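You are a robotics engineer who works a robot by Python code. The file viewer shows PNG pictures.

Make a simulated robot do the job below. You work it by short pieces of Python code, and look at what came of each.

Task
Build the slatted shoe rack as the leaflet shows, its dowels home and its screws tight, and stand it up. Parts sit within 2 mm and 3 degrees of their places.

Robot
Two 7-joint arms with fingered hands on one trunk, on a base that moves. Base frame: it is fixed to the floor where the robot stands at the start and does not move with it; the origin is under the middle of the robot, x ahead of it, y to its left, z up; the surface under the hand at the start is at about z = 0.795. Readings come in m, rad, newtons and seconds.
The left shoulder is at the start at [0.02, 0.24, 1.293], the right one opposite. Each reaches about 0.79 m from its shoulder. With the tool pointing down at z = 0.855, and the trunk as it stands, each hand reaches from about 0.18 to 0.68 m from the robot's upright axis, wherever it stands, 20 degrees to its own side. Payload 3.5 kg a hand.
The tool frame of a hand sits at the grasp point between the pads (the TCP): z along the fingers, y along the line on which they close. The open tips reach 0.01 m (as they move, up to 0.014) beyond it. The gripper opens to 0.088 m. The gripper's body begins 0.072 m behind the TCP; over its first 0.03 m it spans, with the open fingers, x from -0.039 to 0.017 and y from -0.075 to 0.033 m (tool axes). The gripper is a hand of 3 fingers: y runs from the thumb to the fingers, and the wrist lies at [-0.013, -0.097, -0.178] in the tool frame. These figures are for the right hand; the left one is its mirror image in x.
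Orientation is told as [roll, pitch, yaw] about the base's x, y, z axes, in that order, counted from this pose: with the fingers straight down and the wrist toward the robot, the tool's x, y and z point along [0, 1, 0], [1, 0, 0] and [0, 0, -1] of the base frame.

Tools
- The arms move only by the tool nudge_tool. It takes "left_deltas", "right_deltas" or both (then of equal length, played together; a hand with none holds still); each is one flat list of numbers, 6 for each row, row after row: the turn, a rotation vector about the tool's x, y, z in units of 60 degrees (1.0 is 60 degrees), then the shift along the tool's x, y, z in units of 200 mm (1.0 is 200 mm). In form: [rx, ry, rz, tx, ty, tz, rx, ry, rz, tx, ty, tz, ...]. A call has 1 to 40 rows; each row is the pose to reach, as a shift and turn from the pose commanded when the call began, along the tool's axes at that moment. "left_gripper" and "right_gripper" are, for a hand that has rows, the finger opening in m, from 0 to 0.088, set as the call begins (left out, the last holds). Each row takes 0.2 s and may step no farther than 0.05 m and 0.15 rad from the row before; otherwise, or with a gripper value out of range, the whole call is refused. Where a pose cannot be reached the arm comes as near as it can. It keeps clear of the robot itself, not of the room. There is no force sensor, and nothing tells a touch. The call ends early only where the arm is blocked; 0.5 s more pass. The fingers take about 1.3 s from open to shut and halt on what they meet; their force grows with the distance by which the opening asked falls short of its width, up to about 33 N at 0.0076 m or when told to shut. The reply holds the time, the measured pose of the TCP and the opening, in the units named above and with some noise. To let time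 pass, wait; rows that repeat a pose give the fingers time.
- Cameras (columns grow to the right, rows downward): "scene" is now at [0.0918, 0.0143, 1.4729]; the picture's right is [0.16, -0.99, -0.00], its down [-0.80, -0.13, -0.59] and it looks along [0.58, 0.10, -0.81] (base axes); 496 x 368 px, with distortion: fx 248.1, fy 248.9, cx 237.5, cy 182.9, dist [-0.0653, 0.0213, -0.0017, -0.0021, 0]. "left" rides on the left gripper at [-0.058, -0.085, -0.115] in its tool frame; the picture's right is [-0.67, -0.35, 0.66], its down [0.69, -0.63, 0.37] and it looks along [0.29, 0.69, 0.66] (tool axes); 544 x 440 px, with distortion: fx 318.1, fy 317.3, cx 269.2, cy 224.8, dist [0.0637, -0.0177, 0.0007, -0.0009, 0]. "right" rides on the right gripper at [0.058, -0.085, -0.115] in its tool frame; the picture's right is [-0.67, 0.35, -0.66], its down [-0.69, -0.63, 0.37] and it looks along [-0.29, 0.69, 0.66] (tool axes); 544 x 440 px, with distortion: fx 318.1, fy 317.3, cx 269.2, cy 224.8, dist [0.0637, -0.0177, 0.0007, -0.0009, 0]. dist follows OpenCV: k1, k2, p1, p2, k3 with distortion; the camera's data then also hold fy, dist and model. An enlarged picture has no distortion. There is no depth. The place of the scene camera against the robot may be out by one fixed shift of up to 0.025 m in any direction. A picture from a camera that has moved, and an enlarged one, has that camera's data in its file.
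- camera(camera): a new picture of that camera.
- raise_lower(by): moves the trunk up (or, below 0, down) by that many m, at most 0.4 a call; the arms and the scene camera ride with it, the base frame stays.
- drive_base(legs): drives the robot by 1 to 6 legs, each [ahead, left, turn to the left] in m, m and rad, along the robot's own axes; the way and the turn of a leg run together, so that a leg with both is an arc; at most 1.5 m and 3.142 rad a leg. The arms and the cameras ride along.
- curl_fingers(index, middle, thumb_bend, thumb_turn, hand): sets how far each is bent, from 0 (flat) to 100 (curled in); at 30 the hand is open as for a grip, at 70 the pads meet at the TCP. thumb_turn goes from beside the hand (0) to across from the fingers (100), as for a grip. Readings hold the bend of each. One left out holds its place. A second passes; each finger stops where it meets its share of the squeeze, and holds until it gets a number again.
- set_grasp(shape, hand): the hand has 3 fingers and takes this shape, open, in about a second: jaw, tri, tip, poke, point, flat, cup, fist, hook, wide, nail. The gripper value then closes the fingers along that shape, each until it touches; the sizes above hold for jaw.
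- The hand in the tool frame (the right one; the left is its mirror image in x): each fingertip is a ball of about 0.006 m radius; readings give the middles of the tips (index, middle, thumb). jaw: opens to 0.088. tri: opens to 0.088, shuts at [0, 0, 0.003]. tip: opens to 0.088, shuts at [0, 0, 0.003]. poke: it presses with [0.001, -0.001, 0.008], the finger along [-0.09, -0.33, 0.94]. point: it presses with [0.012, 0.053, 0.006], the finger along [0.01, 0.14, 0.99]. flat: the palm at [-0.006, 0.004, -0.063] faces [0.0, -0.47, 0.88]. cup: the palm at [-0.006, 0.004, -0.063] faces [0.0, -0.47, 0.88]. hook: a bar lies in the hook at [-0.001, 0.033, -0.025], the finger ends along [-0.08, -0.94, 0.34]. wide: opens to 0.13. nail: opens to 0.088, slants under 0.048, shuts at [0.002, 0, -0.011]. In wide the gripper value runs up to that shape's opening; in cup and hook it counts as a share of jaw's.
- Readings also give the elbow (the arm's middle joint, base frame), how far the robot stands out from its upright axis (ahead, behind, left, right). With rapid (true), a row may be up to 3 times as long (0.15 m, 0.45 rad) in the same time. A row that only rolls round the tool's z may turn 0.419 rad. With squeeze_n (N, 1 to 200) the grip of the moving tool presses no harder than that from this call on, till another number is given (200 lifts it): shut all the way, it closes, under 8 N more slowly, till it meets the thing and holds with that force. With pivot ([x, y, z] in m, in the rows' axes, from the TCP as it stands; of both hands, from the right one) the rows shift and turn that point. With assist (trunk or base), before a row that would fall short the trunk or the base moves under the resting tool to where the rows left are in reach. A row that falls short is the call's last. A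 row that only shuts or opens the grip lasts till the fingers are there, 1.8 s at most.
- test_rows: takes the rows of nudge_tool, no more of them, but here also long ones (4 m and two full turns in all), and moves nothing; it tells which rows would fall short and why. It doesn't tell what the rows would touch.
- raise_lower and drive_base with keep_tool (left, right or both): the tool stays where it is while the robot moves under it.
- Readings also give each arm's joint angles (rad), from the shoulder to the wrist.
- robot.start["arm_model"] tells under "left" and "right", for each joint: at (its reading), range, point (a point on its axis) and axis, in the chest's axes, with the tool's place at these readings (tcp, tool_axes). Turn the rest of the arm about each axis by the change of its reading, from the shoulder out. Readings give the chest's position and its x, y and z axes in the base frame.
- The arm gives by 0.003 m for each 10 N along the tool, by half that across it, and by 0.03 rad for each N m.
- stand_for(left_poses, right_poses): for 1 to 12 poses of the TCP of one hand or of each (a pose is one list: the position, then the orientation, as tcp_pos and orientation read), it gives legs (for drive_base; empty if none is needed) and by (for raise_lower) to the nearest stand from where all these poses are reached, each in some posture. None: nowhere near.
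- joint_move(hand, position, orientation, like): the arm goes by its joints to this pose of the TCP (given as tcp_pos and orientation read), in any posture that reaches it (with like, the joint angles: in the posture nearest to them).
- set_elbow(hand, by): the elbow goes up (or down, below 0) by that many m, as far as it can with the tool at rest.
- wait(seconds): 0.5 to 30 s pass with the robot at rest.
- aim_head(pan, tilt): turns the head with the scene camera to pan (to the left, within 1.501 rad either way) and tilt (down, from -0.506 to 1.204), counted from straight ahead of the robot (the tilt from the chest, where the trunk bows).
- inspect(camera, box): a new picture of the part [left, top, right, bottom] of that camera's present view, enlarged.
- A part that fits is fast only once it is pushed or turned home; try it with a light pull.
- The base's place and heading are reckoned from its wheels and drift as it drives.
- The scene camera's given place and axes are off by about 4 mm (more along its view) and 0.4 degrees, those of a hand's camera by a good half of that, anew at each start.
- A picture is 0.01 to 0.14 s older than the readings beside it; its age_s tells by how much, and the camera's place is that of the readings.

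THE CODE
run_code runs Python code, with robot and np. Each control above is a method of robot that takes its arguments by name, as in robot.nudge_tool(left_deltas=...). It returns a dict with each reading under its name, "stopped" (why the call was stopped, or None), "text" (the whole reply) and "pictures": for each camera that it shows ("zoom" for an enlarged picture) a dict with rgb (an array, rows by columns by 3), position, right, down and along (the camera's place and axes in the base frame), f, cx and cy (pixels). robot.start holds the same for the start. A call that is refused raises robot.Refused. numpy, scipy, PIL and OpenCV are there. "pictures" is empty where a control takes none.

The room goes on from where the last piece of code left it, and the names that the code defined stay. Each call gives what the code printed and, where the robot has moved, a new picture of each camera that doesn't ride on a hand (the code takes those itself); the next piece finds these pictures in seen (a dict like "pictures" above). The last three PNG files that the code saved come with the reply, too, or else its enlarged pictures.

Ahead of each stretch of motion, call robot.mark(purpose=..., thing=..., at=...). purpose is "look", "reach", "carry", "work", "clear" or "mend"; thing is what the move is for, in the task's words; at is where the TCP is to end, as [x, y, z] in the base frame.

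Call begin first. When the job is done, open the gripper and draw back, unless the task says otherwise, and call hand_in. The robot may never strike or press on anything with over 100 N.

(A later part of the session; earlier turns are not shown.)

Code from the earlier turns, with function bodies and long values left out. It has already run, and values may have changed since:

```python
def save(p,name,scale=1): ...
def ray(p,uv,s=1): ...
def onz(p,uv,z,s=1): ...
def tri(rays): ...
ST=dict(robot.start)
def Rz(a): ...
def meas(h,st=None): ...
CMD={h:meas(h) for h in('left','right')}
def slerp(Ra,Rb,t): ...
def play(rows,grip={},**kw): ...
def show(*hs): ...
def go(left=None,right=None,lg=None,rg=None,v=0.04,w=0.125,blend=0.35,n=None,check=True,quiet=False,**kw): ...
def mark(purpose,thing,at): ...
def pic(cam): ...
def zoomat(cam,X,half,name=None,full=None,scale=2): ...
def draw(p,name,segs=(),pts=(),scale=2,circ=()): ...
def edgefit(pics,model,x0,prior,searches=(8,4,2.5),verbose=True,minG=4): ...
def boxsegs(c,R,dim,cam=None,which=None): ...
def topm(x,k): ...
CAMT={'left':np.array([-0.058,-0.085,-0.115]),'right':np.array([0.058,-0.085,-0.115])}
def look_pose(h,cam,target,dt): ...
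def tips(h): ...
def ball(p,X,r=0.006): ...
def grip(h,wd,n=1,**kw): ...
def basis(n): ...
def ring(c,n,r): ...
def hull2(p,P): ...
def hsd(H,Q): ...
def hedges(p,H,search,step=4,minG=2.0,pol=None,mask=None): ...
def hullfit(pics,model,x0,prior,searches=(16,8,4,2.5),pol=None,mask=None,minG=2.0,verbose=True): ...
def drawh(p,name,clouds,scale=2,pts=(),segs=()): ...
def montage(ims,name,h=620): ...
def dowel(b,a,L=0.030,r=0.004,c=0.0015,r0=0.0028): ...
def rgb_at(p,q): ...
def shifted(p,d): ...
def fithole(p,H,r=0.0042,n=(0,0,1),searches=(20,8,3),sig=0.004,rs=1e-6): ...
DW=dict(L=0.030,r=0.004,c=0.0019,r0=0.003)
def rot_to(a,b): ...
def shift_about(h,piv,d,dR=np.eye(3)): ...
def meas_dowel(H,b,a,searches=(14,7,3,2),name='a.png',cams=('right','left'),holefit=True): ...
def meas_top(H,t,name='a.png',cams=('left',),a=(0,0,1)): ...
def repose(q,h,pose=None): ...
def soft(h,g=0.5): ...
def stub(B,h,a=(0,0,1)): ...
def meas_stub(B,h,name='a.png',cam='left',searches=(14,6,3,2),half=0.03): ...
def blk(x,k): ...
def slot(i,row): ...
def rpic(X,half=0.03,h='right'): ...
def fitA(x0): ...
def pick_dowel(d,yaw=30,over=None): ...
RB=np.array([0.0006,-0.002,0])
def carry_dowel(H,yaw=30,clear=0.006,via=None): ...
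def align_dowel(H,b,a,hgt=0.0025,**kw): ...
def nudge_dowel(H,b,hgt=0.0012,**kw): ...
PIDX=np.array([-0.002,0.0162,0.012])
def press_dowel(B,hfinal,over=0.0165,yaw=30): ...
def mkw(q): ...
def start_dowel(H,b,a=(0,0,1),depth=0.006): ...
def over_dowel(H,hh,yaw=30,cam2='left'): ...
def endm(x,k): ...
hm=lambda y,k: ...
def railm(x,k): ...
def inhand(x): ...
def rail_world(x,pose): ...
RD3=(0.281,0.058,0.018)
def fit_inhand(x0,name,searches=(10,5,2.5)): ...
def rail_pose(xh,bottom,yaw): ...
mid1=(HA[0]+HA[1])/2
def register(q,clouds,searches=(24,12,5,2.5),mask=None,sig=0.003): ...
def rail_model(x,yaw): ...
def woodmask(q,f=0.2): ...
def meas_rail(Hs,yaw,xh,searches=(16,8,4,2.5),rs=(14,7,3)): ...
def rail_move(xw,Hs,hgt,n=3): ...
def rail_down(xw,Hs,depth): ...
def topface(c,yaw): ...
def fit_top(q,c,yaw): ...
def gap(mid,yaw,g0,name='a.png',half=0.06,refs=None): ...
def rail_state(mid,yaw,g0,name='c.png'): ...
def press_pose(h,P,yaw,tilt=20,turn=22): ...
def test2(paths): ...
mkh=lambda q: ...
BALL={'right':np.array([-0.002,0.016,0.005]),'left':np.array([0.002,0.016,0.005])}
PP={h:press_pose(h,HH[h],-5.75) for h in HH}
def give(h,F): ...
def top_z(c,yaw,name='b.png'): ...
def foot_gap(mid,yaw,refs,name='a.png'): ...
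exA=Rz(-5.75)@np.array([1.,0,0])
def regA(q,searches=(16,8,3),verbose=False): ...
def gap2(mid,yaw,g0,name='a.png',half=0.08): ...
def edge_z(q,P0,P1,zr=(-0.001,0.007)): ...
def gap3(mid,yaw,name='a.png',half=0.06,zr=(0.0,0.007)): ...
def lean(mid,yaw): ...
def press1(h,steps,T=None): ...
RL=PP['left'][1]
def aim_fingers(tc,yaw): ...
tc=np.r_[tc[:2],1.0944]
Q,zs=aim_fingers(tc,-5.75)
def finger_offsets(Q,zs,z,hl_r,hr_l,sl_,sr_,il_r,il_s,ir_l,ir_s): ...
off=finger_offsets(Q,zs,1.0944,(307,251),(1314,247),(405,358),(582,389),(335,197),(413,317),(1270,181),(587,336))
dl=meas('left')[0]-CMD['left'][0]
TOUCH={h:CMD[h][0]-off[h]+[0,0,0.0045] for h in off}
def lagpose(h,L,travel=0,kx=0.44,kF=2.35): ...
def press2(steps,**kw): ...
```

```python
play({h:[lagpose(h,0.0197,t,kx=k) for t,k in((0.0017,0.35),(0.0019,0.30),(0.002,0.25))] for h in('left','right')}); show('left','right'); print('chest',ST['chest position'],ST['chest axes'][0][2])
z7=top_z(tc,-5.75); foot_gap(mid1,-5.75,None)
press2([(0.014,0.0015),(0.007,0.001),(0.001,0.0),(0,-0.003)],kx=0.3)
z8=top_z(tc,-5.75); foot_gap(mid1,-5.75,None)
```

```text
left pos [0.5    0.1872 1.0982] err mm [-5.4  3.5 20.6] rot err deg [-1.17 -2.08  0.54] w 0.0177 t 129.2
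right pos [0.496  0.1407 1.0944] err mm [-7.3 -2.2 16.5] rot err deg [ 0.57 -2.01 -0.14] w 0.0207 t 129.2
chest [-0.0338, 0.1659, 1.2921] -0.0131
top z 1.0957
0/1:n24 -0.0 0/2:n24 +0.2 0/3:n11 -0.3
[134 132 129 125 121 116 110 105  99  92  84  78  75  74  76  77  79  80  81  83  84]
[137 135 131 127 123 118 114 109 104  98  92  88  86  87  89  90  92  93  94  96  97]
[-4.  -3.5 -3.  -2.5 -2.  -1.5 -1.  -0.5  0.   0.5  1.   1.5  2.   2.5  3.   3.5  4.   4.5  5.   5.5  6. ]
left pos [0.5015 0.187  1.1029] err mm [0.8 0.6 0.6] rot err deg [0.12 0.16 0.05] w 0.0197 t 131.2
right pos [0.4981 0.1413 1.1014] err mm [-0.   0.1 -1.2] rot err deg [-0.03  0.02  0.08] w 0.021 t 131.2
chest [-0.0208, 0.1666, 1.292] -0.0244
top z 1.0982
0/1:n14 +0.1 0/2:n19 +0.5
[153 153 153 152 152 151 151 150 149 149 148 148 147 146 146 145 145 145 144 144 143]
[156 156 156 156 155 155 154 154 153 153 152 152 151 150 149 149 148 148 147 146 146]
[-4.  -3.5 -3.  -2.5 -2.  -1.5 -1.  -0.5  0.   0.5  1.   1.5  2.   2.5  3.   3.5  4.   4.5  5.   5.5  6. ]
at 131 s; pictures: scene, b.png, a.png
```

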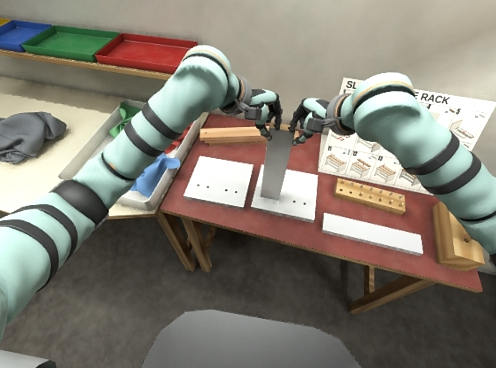

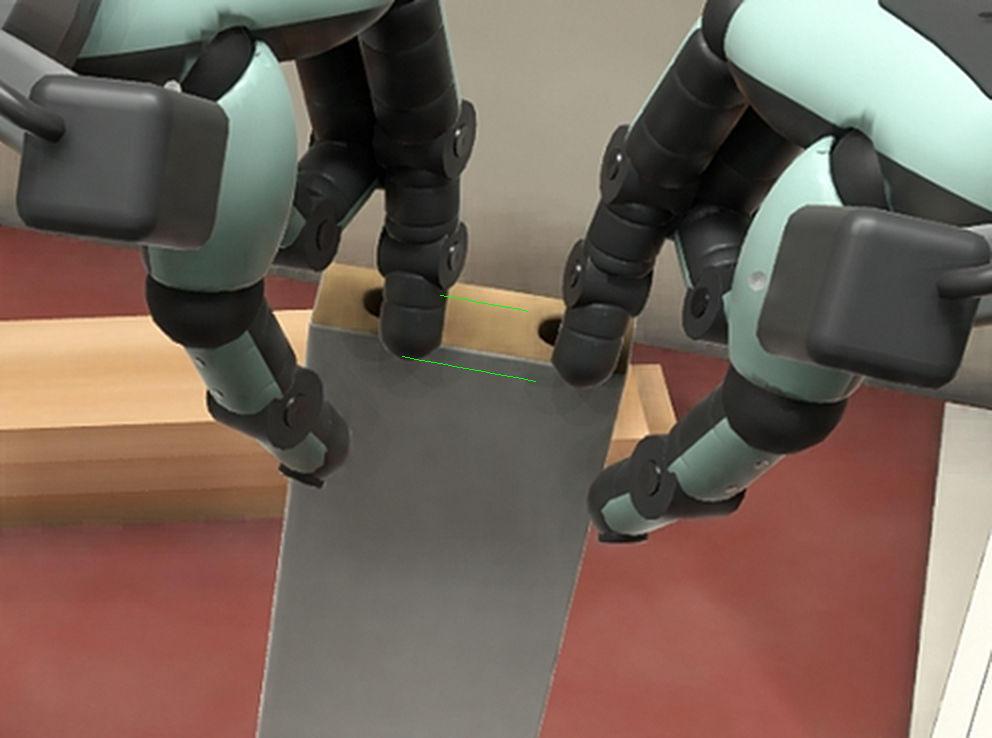

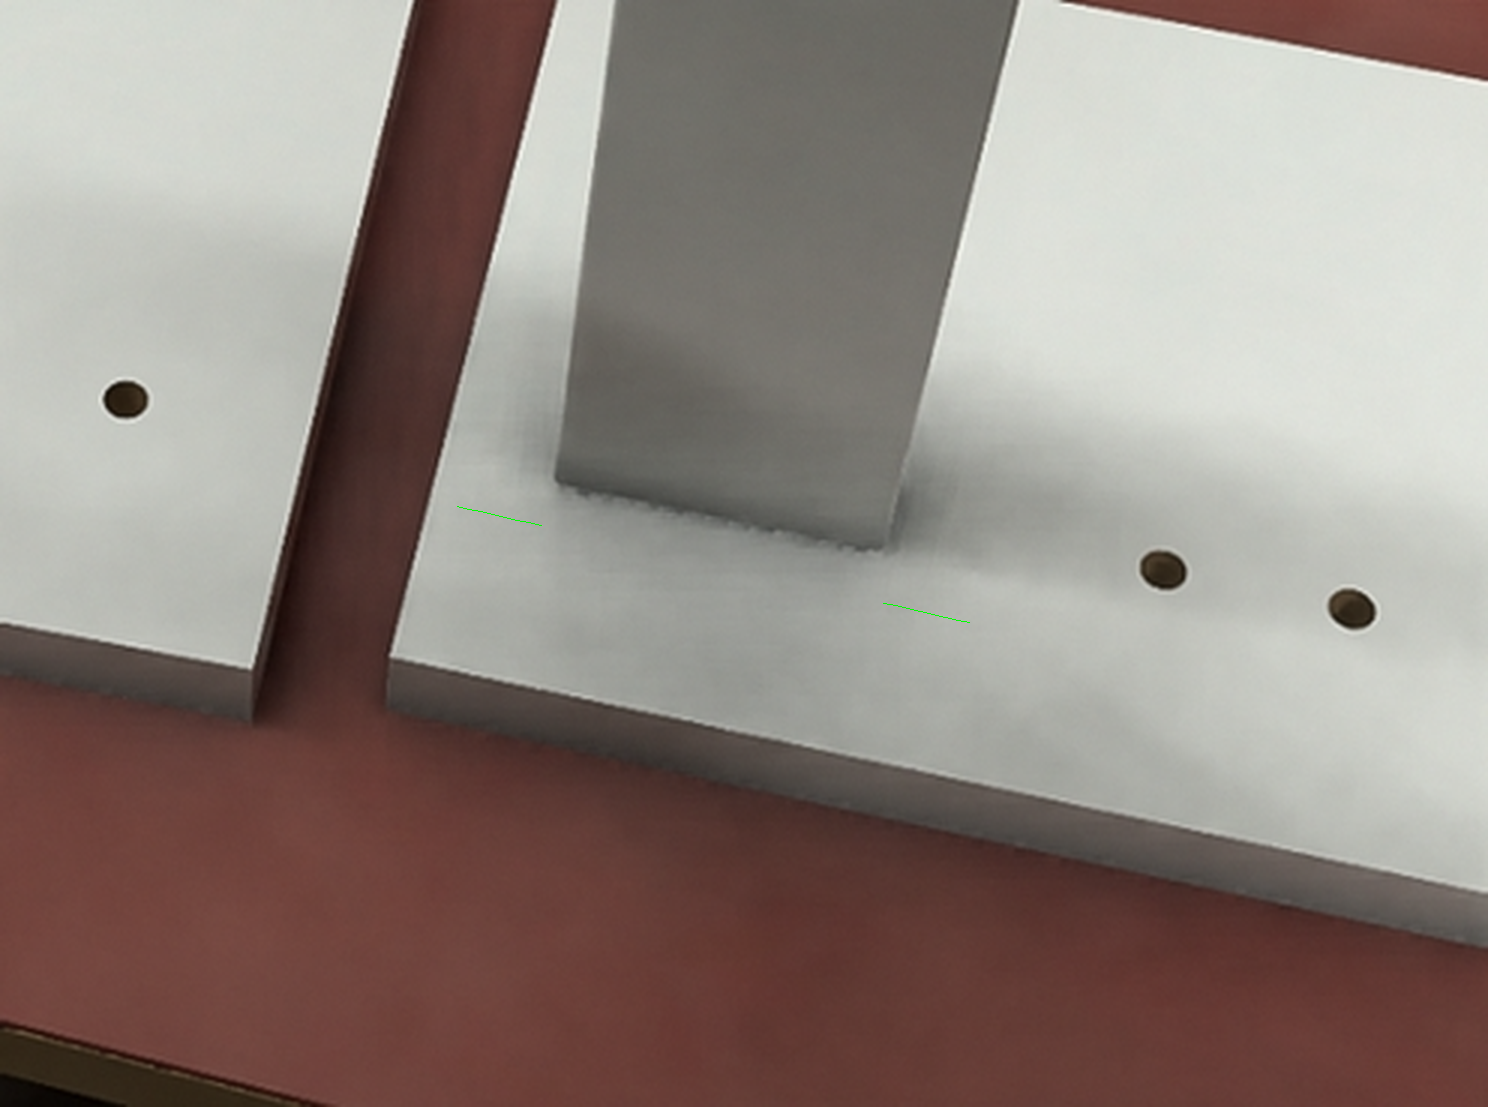

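```python
LP=look_pose('left',np.array([0.42,0.41,0.925]),[0.523,0.103,0.825],[-0.127,0.706,0.823])
mark('clear','rail',LP[0]); pc,Rc=CMD['left']; pr,Rr_=CMD['right']
go(left=[(pc+[-0.015,0.03,0.025],Rc),(np.array([0.50,0.32,1.03]),slerp(Rc,LP[1],0.55)),LP],right=[(pr+[-0.008,-0.008,0.025],Rr_)],blend=0.45); soft('left',0.6)
PAN=(0.172,0.192,0.018)
def fitA(x0,searches=(14,5,2.5)):
    q=zoomat('scene',[x0[0],x0[1],0.8115],0.15)
    m=lambda x,k:boxsegs(np.r_[x[0],x[1],0.8115-0.009],Rz(x[2]),PAN,which=lambda ax,m:m[2]>0)
    x=edgefit([q],m,x0,[.01,.01,3],searches=searches)
    H=[np.r_[x[:2],0.8115]+Rz(x[2])@np.array([-0.0362,y,0]) for y in(0.0622,0.0302,-0.0302,-0.0622)]
    drawh(q,'b.png',[ring(h,[0,0,1],0.004) for h in H],segs=m(x,0))
    return x,H,q
xA,HA,q=fitA([0.5605,0.115,-5.0],searches=(20,8,3)); print(xA,HA)
mid1=(HA[0]+HA[1])/2; yawA=xA[2]; exA=Rz(yawA)@np.array([1.,0,0]); ey=Rz(yawA)@np.array([0,1.,0])
gap3(mid1,yawA); zoomat('left',mid1+[-0.009,0.029,0.002],0.02,'c.png');
```

```text
yaw,pitch [-64.4601 -32.0933]
left pos [0.5306 0.3161 0.872 ] err mm [ 0.9  1.2 -0.7] rot err deg [-0.1  -0.05  0.12] w 0.0197 t 134.4
right pos [0.4907 0.1331 1.1257] err mm [ 0.6 -0.1 -1.9] rot err deg [-0.03  0.02  0.08] w 0.021 t 134.4
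0/0:n24 -0.2 0/1:n24 +0.2 0/2:n24 +0.1 0/3:n14 -0.2
[ 0.5617  0.118  -4.5863] [array([0.5306, 0.1829, 0.8115]), array([0.528 , 0.151 , 0.8115]), array([0.5232, 0.0908, 0.8115]), array([0.5206, 0.0589, 0.8115])]
edge height mm: left face, front left, front right [1.7 1.1 1.2]
at 134 s; pictures: scene, b.png, a.png, c.png
```

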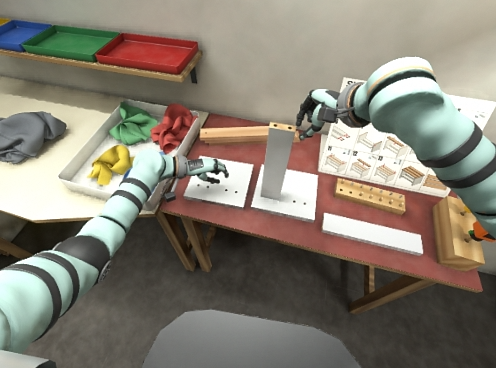

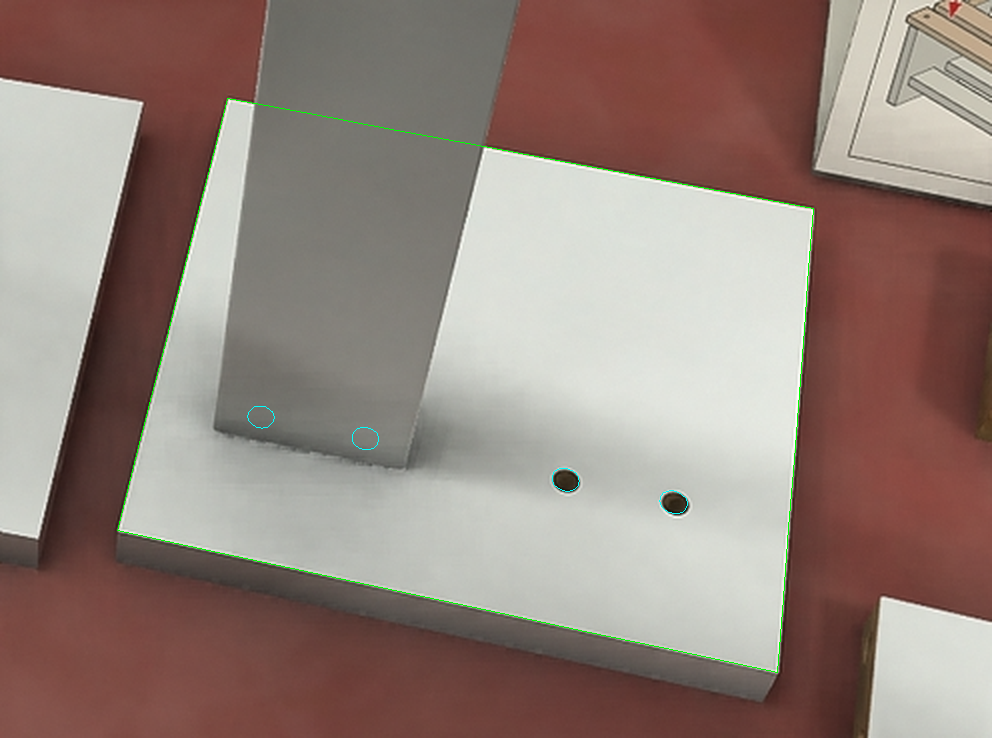

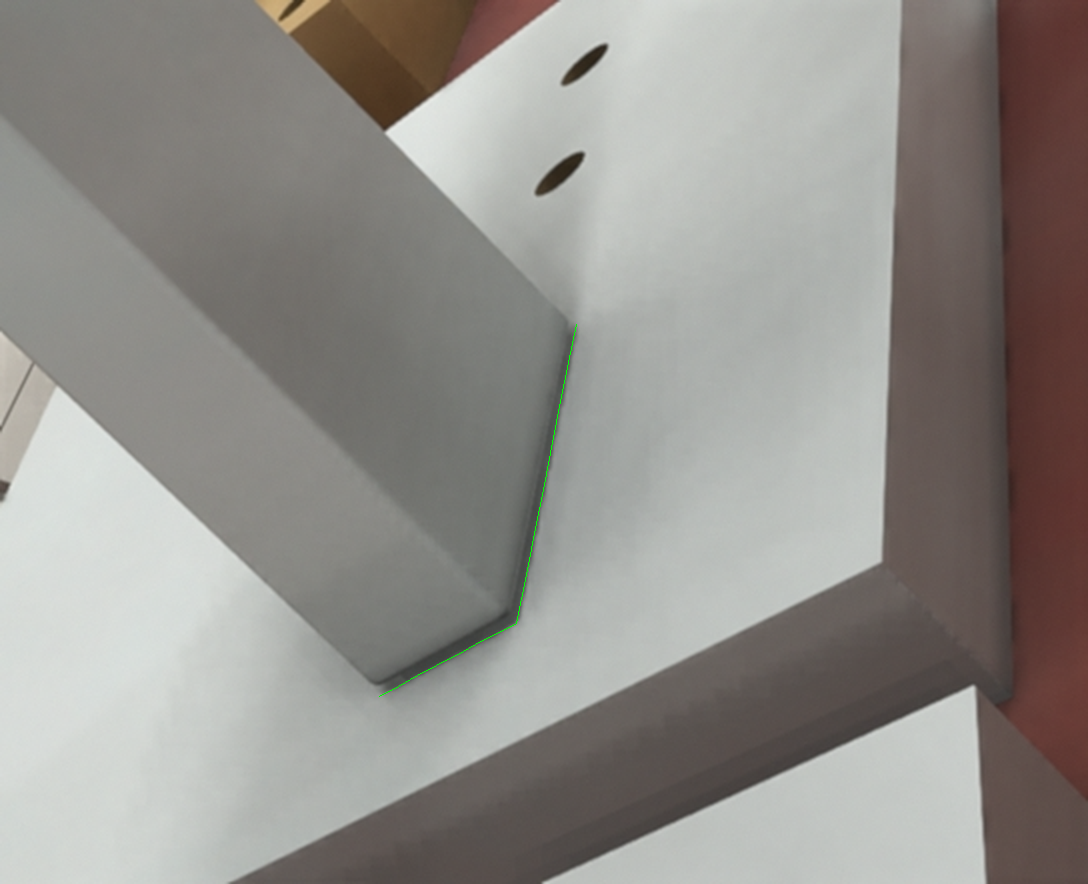

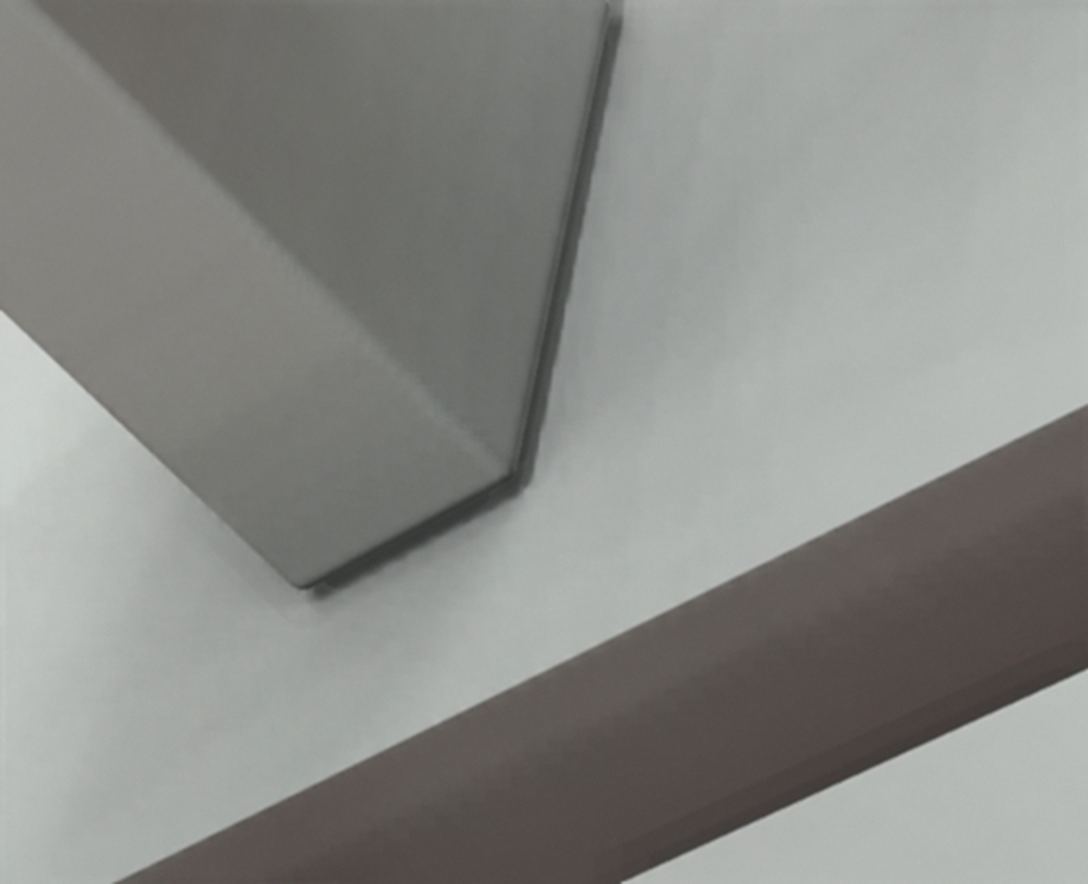

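```python
tc=mid1+[0,0,0.282]
RR=press_pose('right',tc,yawA)[1]; hr_=tc-ey*0.016
tp=press_pose('right',hr_+np.array([-0.0005,-0.0025,0]),yawA)[0]
mark('reach','rail',tp)
go(right=[(tp+[0,0,0.008],RR)],v=0.015)
q=rpic(tc,0.045,'right'); zs=zoomat('scene',tc,0.06)
draw(q,'a.png',pts=[hr_,tc+ey*0.016,CMD['right'][0]+RR@BALL['right']],scale=1.5); draw(zs,'b.png',pts=[hr_,tc+ey*0.016]);
```

```text
right pos [0.5119 0.1455 1.1107] err mm [ 0.4  1.3 -0.1] rot err deg [ 0.1   0.18 -0.03] w 0.021 t 135.7
at 136 s; pictures: scene, a.png, b.png
```

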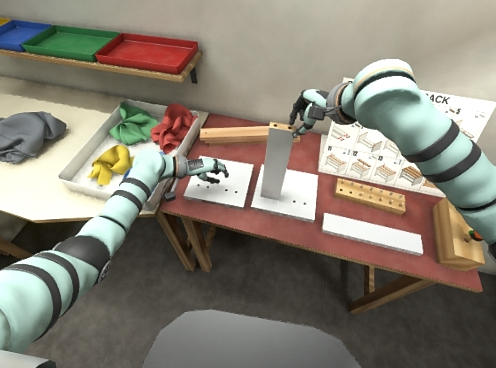

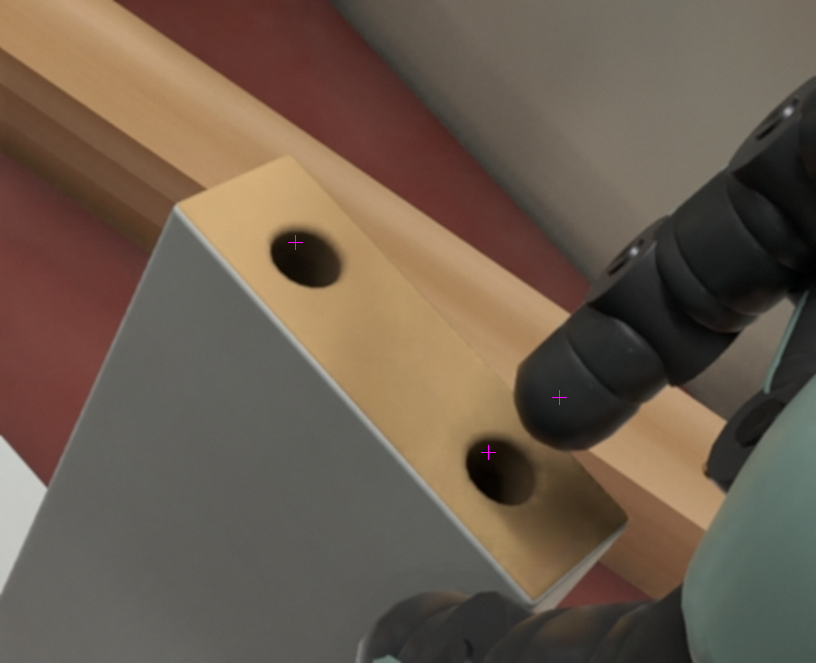

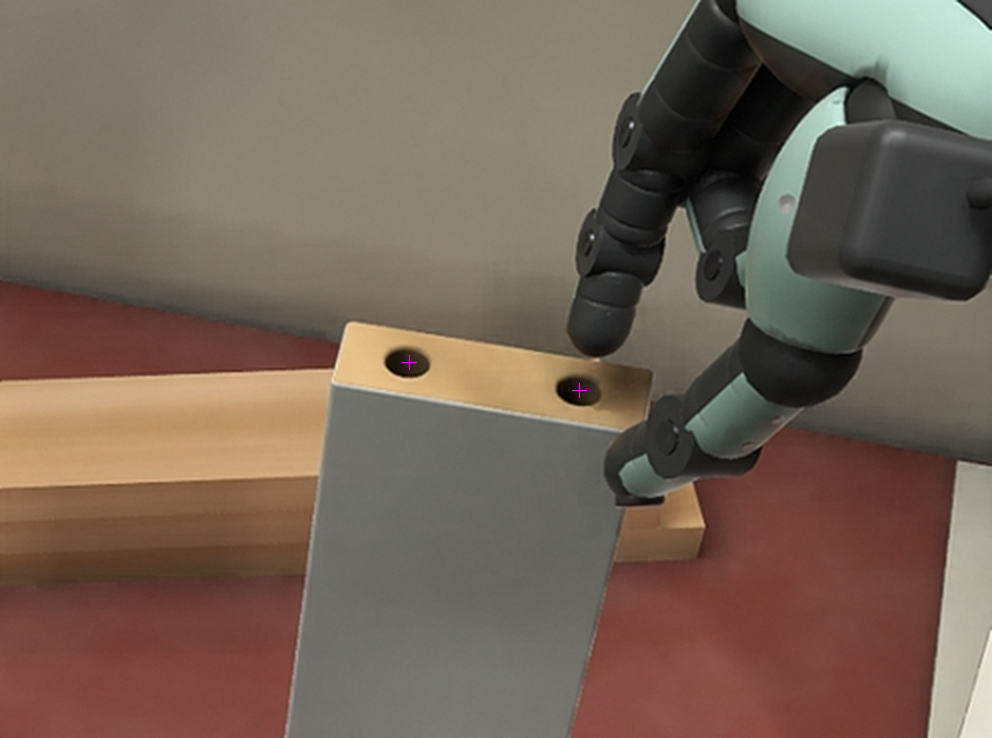

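```python
h1=onz(q,(501,471),tc[2],1.5); h2=onz(zs,(579,391),tc[2],2)
X,e=tri([ray(shifted(q,h2-h1),(566,400),1.5),ray(zs,(601,323),2)]); print((X-h2)*1000,e)
TOUCH['right']=CMD['right'][0]-(X-h2)+[0,0,0.0045]; print(TOUCH['right'])
mark('work','rail',TOUCH['right'])
st=[(-0.002,0,0,0),(0.0,10,0,0),(0.0,28,0.0003,-0.001),(0.001,46,0.0007,-0.002),(0.002,58,0.001,-0.0025),(0.003,58,0.001,-0.0025)]
for i in range(4): st+=[(0.003,58,0.001,-0.0025+s) for s in(0.003,0.0045,0.0,-0.004,-0.006,-0.001)]
press1('right',st); print(ST['chest axes'][0][2])
gap3(mid1,yawA); zoomat('scene',tc,0.05,'b.png');
```

```text
[-4.0632 -1.0774 19.1843] [0.00042914578414910456, 0.0004291457841489305]
[0.5156 0.1453 1.0961]
STOPPED: stopped in row 8 (right hand): the arm was blocked; the commanded pose is now the measured one
clock: 137.7
left_tcp_pos: [0.533, 0.3165, 0.8719]
left_orientation: [-0.001, -0.559, -1.121]
left_grip_width: 0.0197
left_shape: tip
left_bend: [61.0, 93.0, 61.0, 100.0]
left_fingertips: [[0.0003, 0.0149, 0.0034], [0.0073, -0.0025, -0.0398], [-0.0006, -0.017, 0.0016]]
left_joint angles: [0.485, 0.304, -0.096, 0.958, 1.944, -1.25, -1.22]
left_elbow: [0.1883, 0.4779, 1.0531]
right_tcp_pos: [0.5214, 0.1475, 1.0984]
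right_orientation: [0.335, -0.172, 0.277]
right_grip_width: 0.0191
right_shape: tip
right_bend: [61.0, 93.0, 60.0, 100.0]
right_fingertips: [[-0.0004, 0.0151, 0.0034], [-0.0078, -0.0029, -0.0396], [-0.0002, -0.0185, 0.0033]]
right_joint angles: [0.866, 0.557, -0.674, 1.824, 1.077, -1.403, 1.283]
right_elbow: [0.27, -0.1777, 1.1445]
right joints allow a turn about the tool's z of: [1.222, -4.887]
trunk travel left (down, up): [-0.367, 0.088]
robot x, y, heading: [0.0005, 0.1664, 0.005]
stands out: [0.558, 0.23, 0.375, 0.418]
chest position: [-0.0181, 0.1661, 1.2909]
chest axes: [[0.9997, 0.0031, -0.026], [-0.0031, 1.0, -0.0004], [0.026, 0.0004, 0.9997]]
head pan, tilt: [0.161, 0.918]
stopped in row 8 (right hand): the arm was blocked; the commanded pose is now the measured one
right pos [0.5214 0.1475 1.0984] err mm [0. 0. 0.] rot err deg [0. 0. 0.] w 0.0191 t 137.7
-0.026
edge height mm: left face, front left, front right [1.6 2.3 2.1]
at 138 s; pictures: scene, a.png, b.png
```

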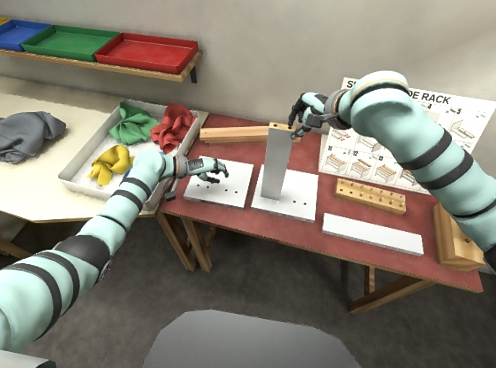

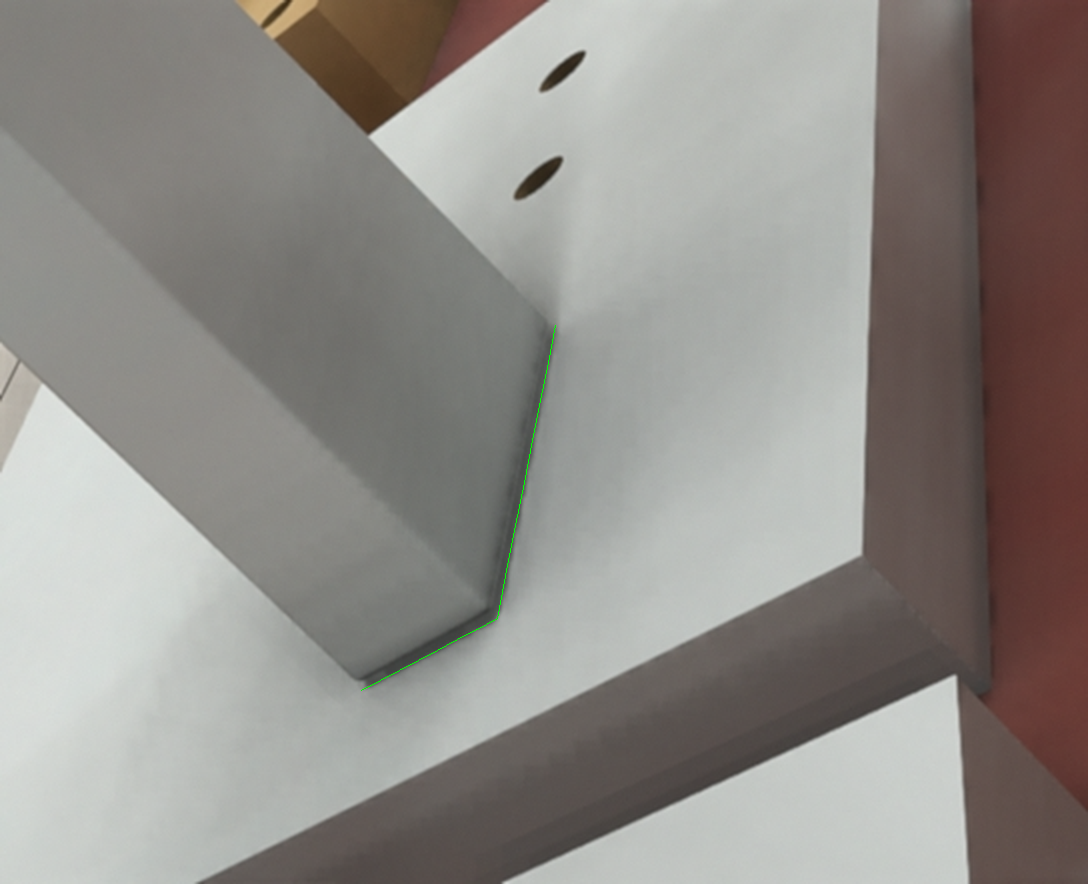

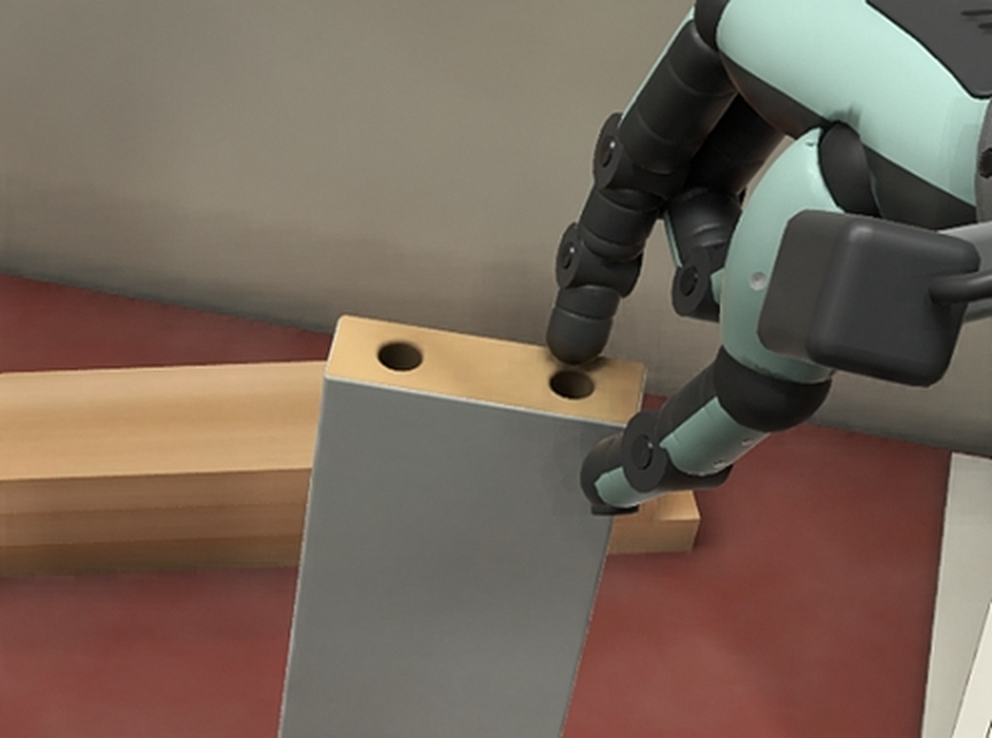

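```python
pc,Rc=CMD['right']; mark('mend','rail',[0.512,0.145,1.103])
go(right=[(pc+[-0.002,0,0.006],RR),(np.array([0.5125,0.1455,1.1045]),RR)],v=0.006); soft('right',0.7)
q=rpic(tc,0.045,'right'); zs=zoomat('scene',tc,0.06)
xt,S=fit_top(q,tc+[0,-0.0025,0],yawA); print(xt)
hole=xt[:3]-ey*0.016; print('ball - hole',(CMD['right'][0]+RR@np.array([-0.0022,0.0155,0.003])-hole)*1000)
draw(q,'a.png',S,pts=[hole,CMD['right'][0]+RR@np.array([-0.0022,0.0155,0.003])],scale=1.5); draw(zs,'b.png');
```

```text
right pos [0.5097 0.1443 1.1054] err mm [-2.8 -1.2  0.9] rot err deg [-0.1   0.24  0.07] w 0.0234 t 139.6
0/0:n24 +1.1 0/1:n24 +0.2 0/2:n24 +1.1 0/3:n17 -0.1 0/4:n6 -1.9 0/5:n24 -0.1 0/6:n22 -0.3
[ 0.5299  0.1661  1.0935 -0.8477]
ball - hole [-2.5833 -2.1285 10.11  ]
at 140 s; pictures: scene, a.png, b.png
```

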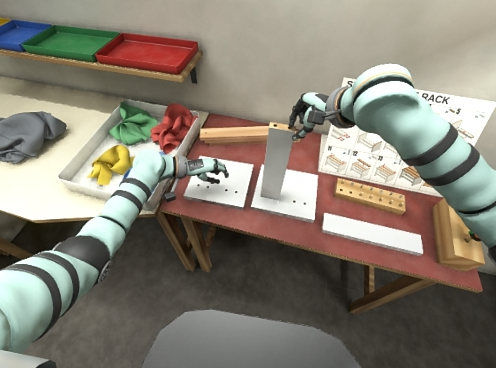

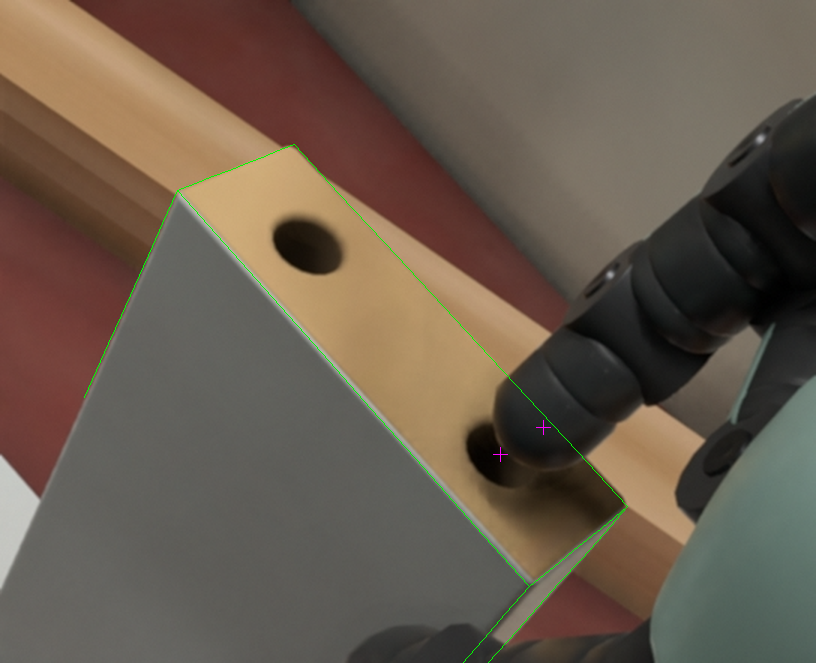

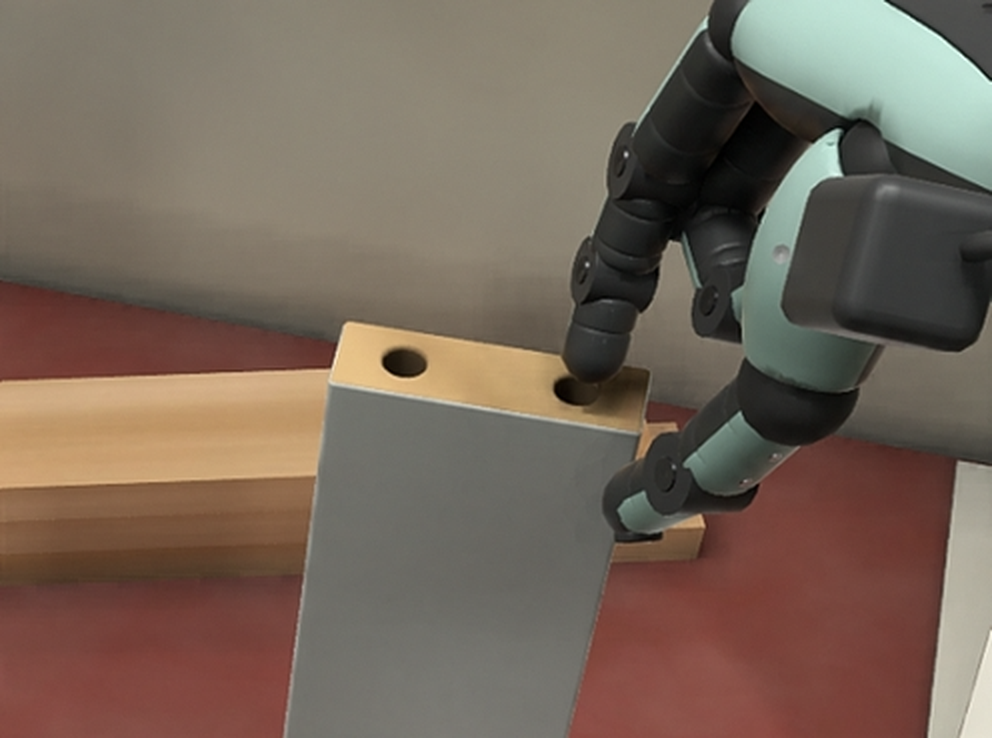

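```python
BALL={'right':np.array([-0.0022,0.0155,0.003]),'left':np.array([0.0022,0.0155,0.003])}
TOUCH['right']=hole+[-0.0005,0,0.0045]-RR@BALL['right']; print(TOUCH['right'])
mark('work','rail',TOUCH['right'])
st=[(-0.002,0,0,0),(0.0,10,0,0),(0.0,28,0.0003,-0.001),(0.001,46,0.0007,-0.002),(0.0015,56,0.001,-0.0025)]
press1('right',st); print(ST['chest axes'][0][2]); gap3(mid1,yawA,None)
if not ST.get('stopped'):
    st=[]
    for i in range(4): st+=[(0.0015,56,0.001,-0.0025+s) for s in(0.003,0.004,0.0,-0.004,-0.006,-0.001)]
    press1('right',st); print(ST['chest axes'][0][2])
gap3(mid1,yawA); zoomat('scene',tc,0.05,'b.png');
```

```text
[0.5126 0.1468 1.0995]
right pos [0.511  0.146  1.0987] err mm [-2.6 -0.9 16.5] rot err deg [ 1.09 -1.75  0.04] w 0.0233 t 141.0
-0.0198
edge height mm: left face, front left, front right [1.6 1.  1.2]
right pos [0.511  0.145  1.0938] err mm [-2.5 -0.9 11.6] rot err deg [ 0.57 -1.37 -0.01] w 0.025 t 146.2
-0.02
edge height mm: left face, front left, front right [1.3 1.9 1.7]
at 146 s; pictures: scene, a.png, b.png
```

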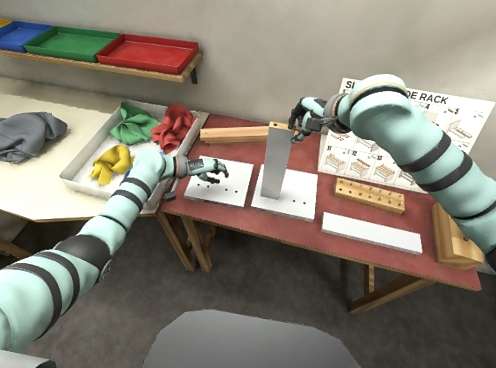

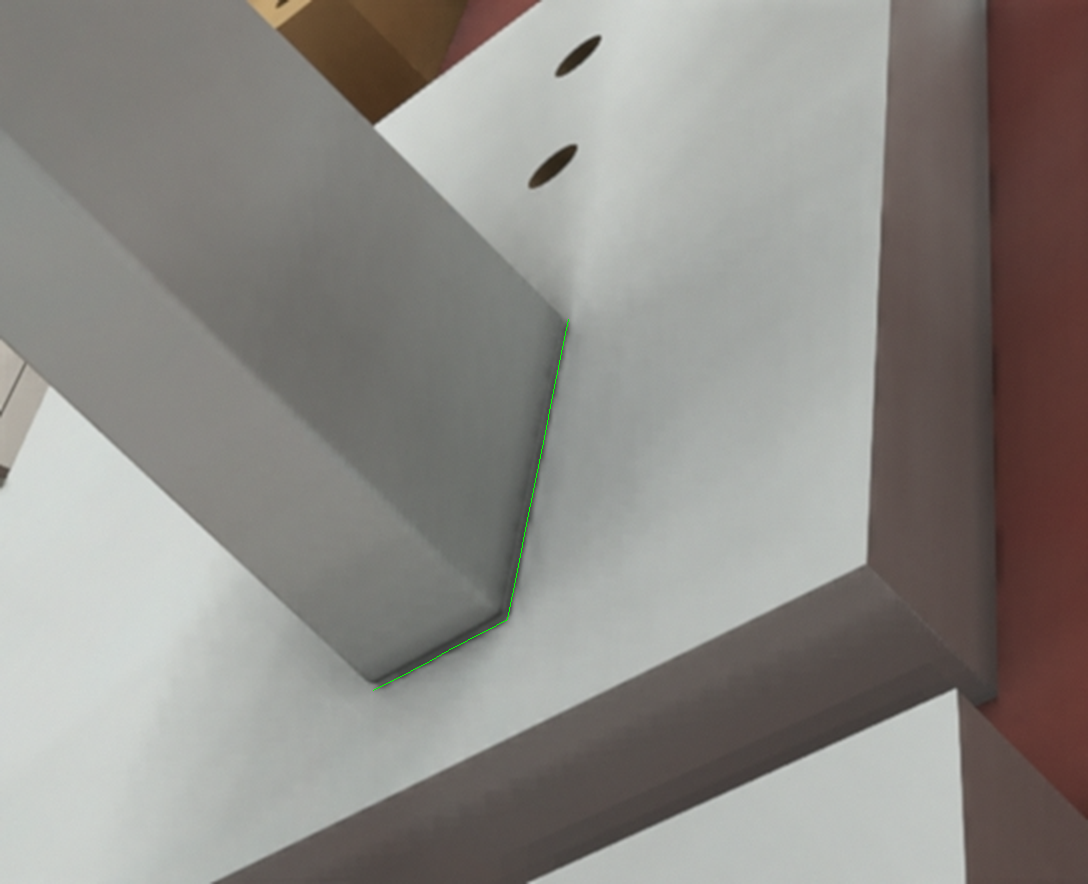

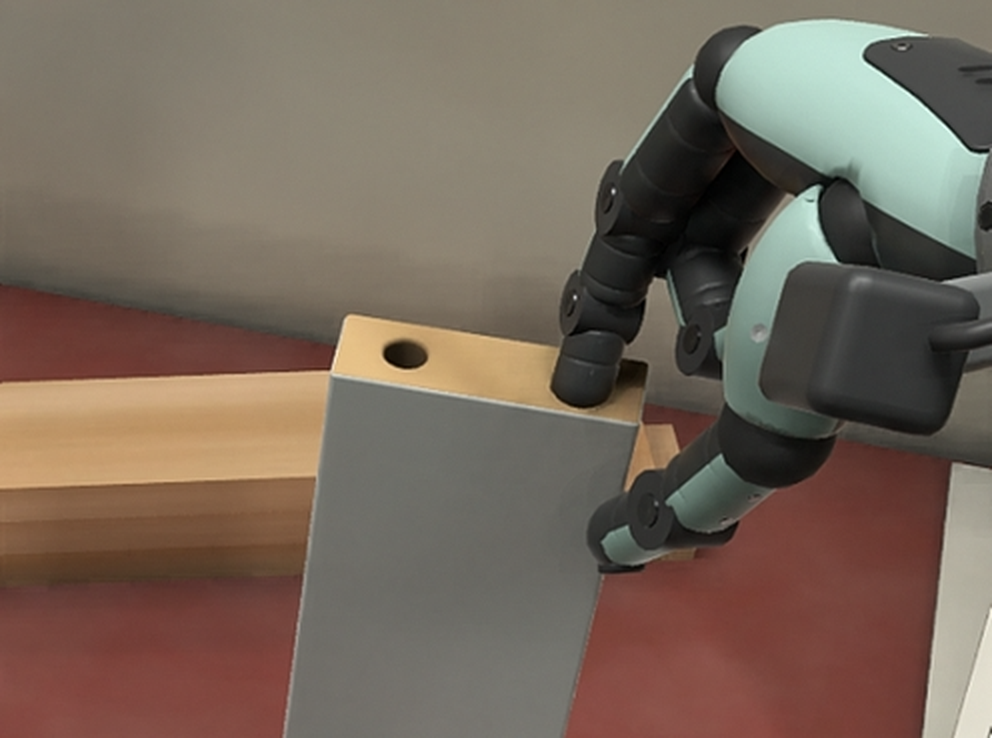

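```python
import inspect as _ins
print(RB,PIDX,BALL,DW,RD3,PAN,CAMT,RR if 'RR' in globals() else None, mid1, yawA, tc)
g=gap3(mid1,yawA)
save(pic('scene'),'b.png',2); save(pic('left'),'c.png',1.5)
```

```text
[ 0.0006 -0.002   0.    ] [-0.002   0.0162  0.012 ] {'right': array([-0.0022,  0.0155,  0.003 ]), 'left': array([0.0022, 0.0155, 0.003 ])} {'L': 0.03, 'r': 0.004, 'c': 0.0019, 'r0': 0.003} (0.281, 0.058, 0.018) (0.172, 0.192, 0.018) {'left': array([-0.058, -0.085, -0.115]), 'right': array([ 0.058, -0.085, -0.115])} [[-0.3037  0.9524  0.0273]
 [ 0.8984  0.2768  0.3409]
 [ 0.3171  0.1281 -0.9397]] [0.5293 0.167  0.8115] -4.586276186517528 [0.5293 0.167  1.0935]
edge height mm: left face, front left, front right [1.3 1.8 1.7]
at 146 s; pictures: a.png, b.png, c.png
```

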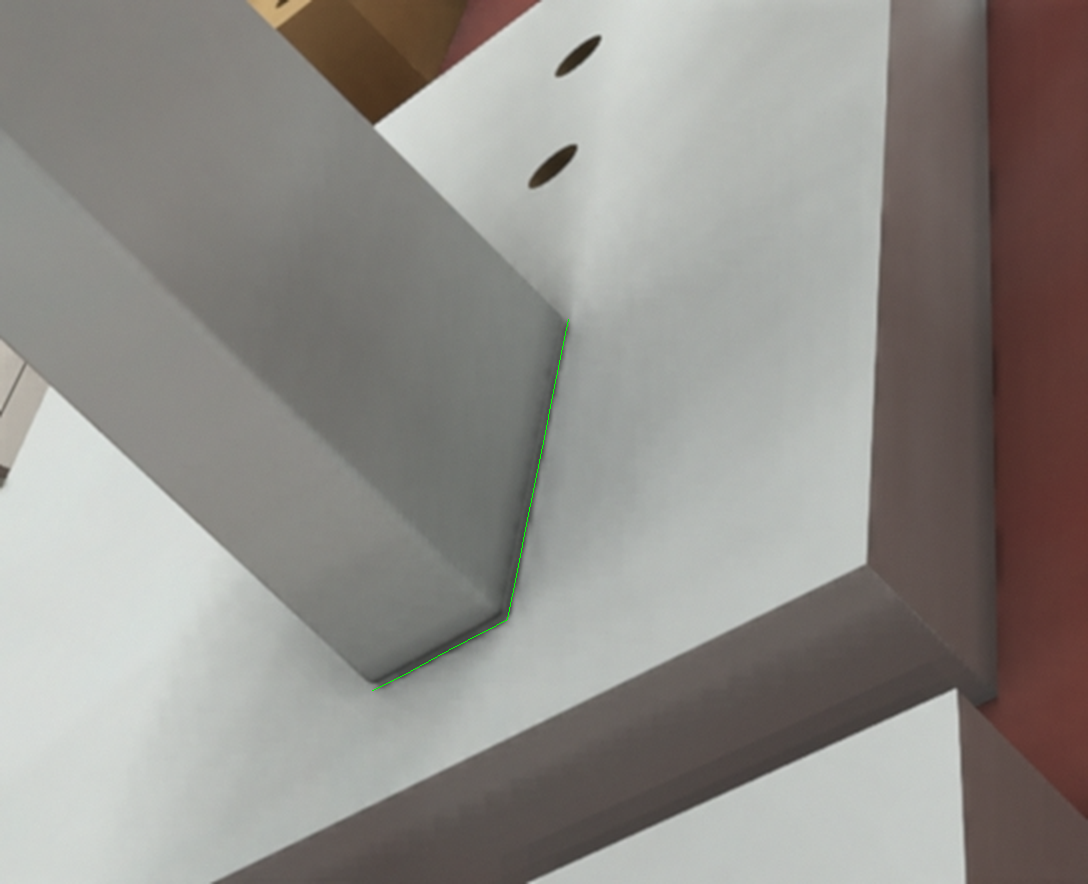

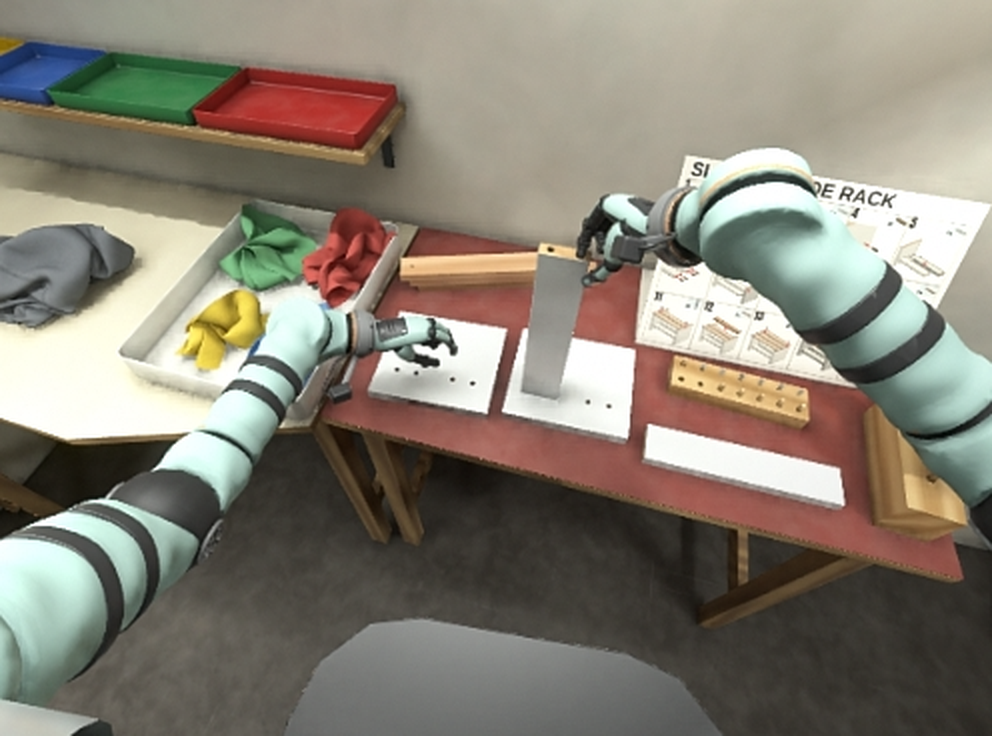

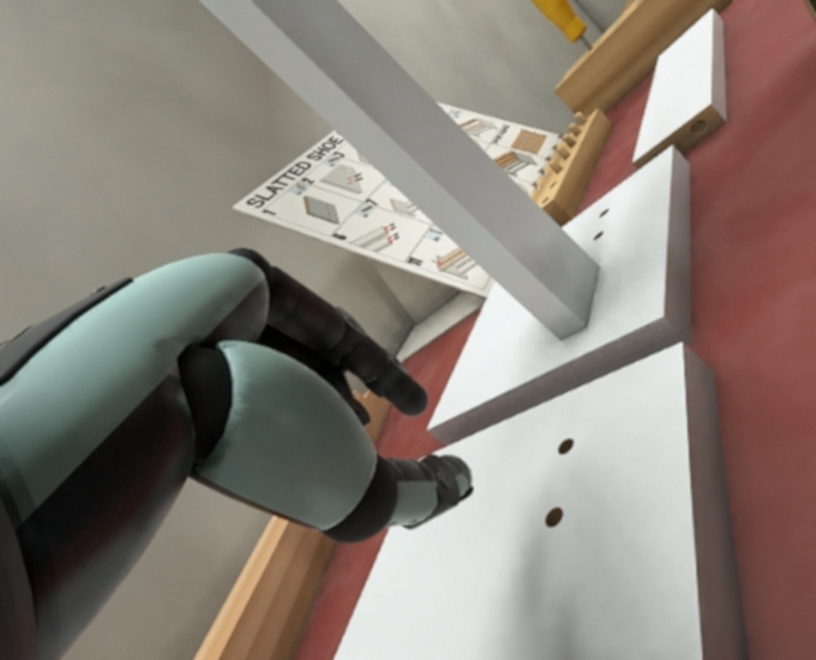

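```python
mark('work','rail',CMD['right'][0])
press1('right',[(0.0035,56,0.001,-0.001)]+[(0.0055,56,0.001,-0.0025+s) for s in(0.003,0.005,0,-0.005,-0.007,-0.001)]*3)
g=gap3(mid1,yawA)
```

```text
right pos [0.5109 0.1446 1.0936] err mm [-2.6 -1.3 15.4] rot err deg [ 0.79 -1.72  0.17] w 0.0216 t 150.3
edge height mm: left face, front left, front right [0.9 1.5 1.3]
at 150 s; pictures: scene, a.png
```

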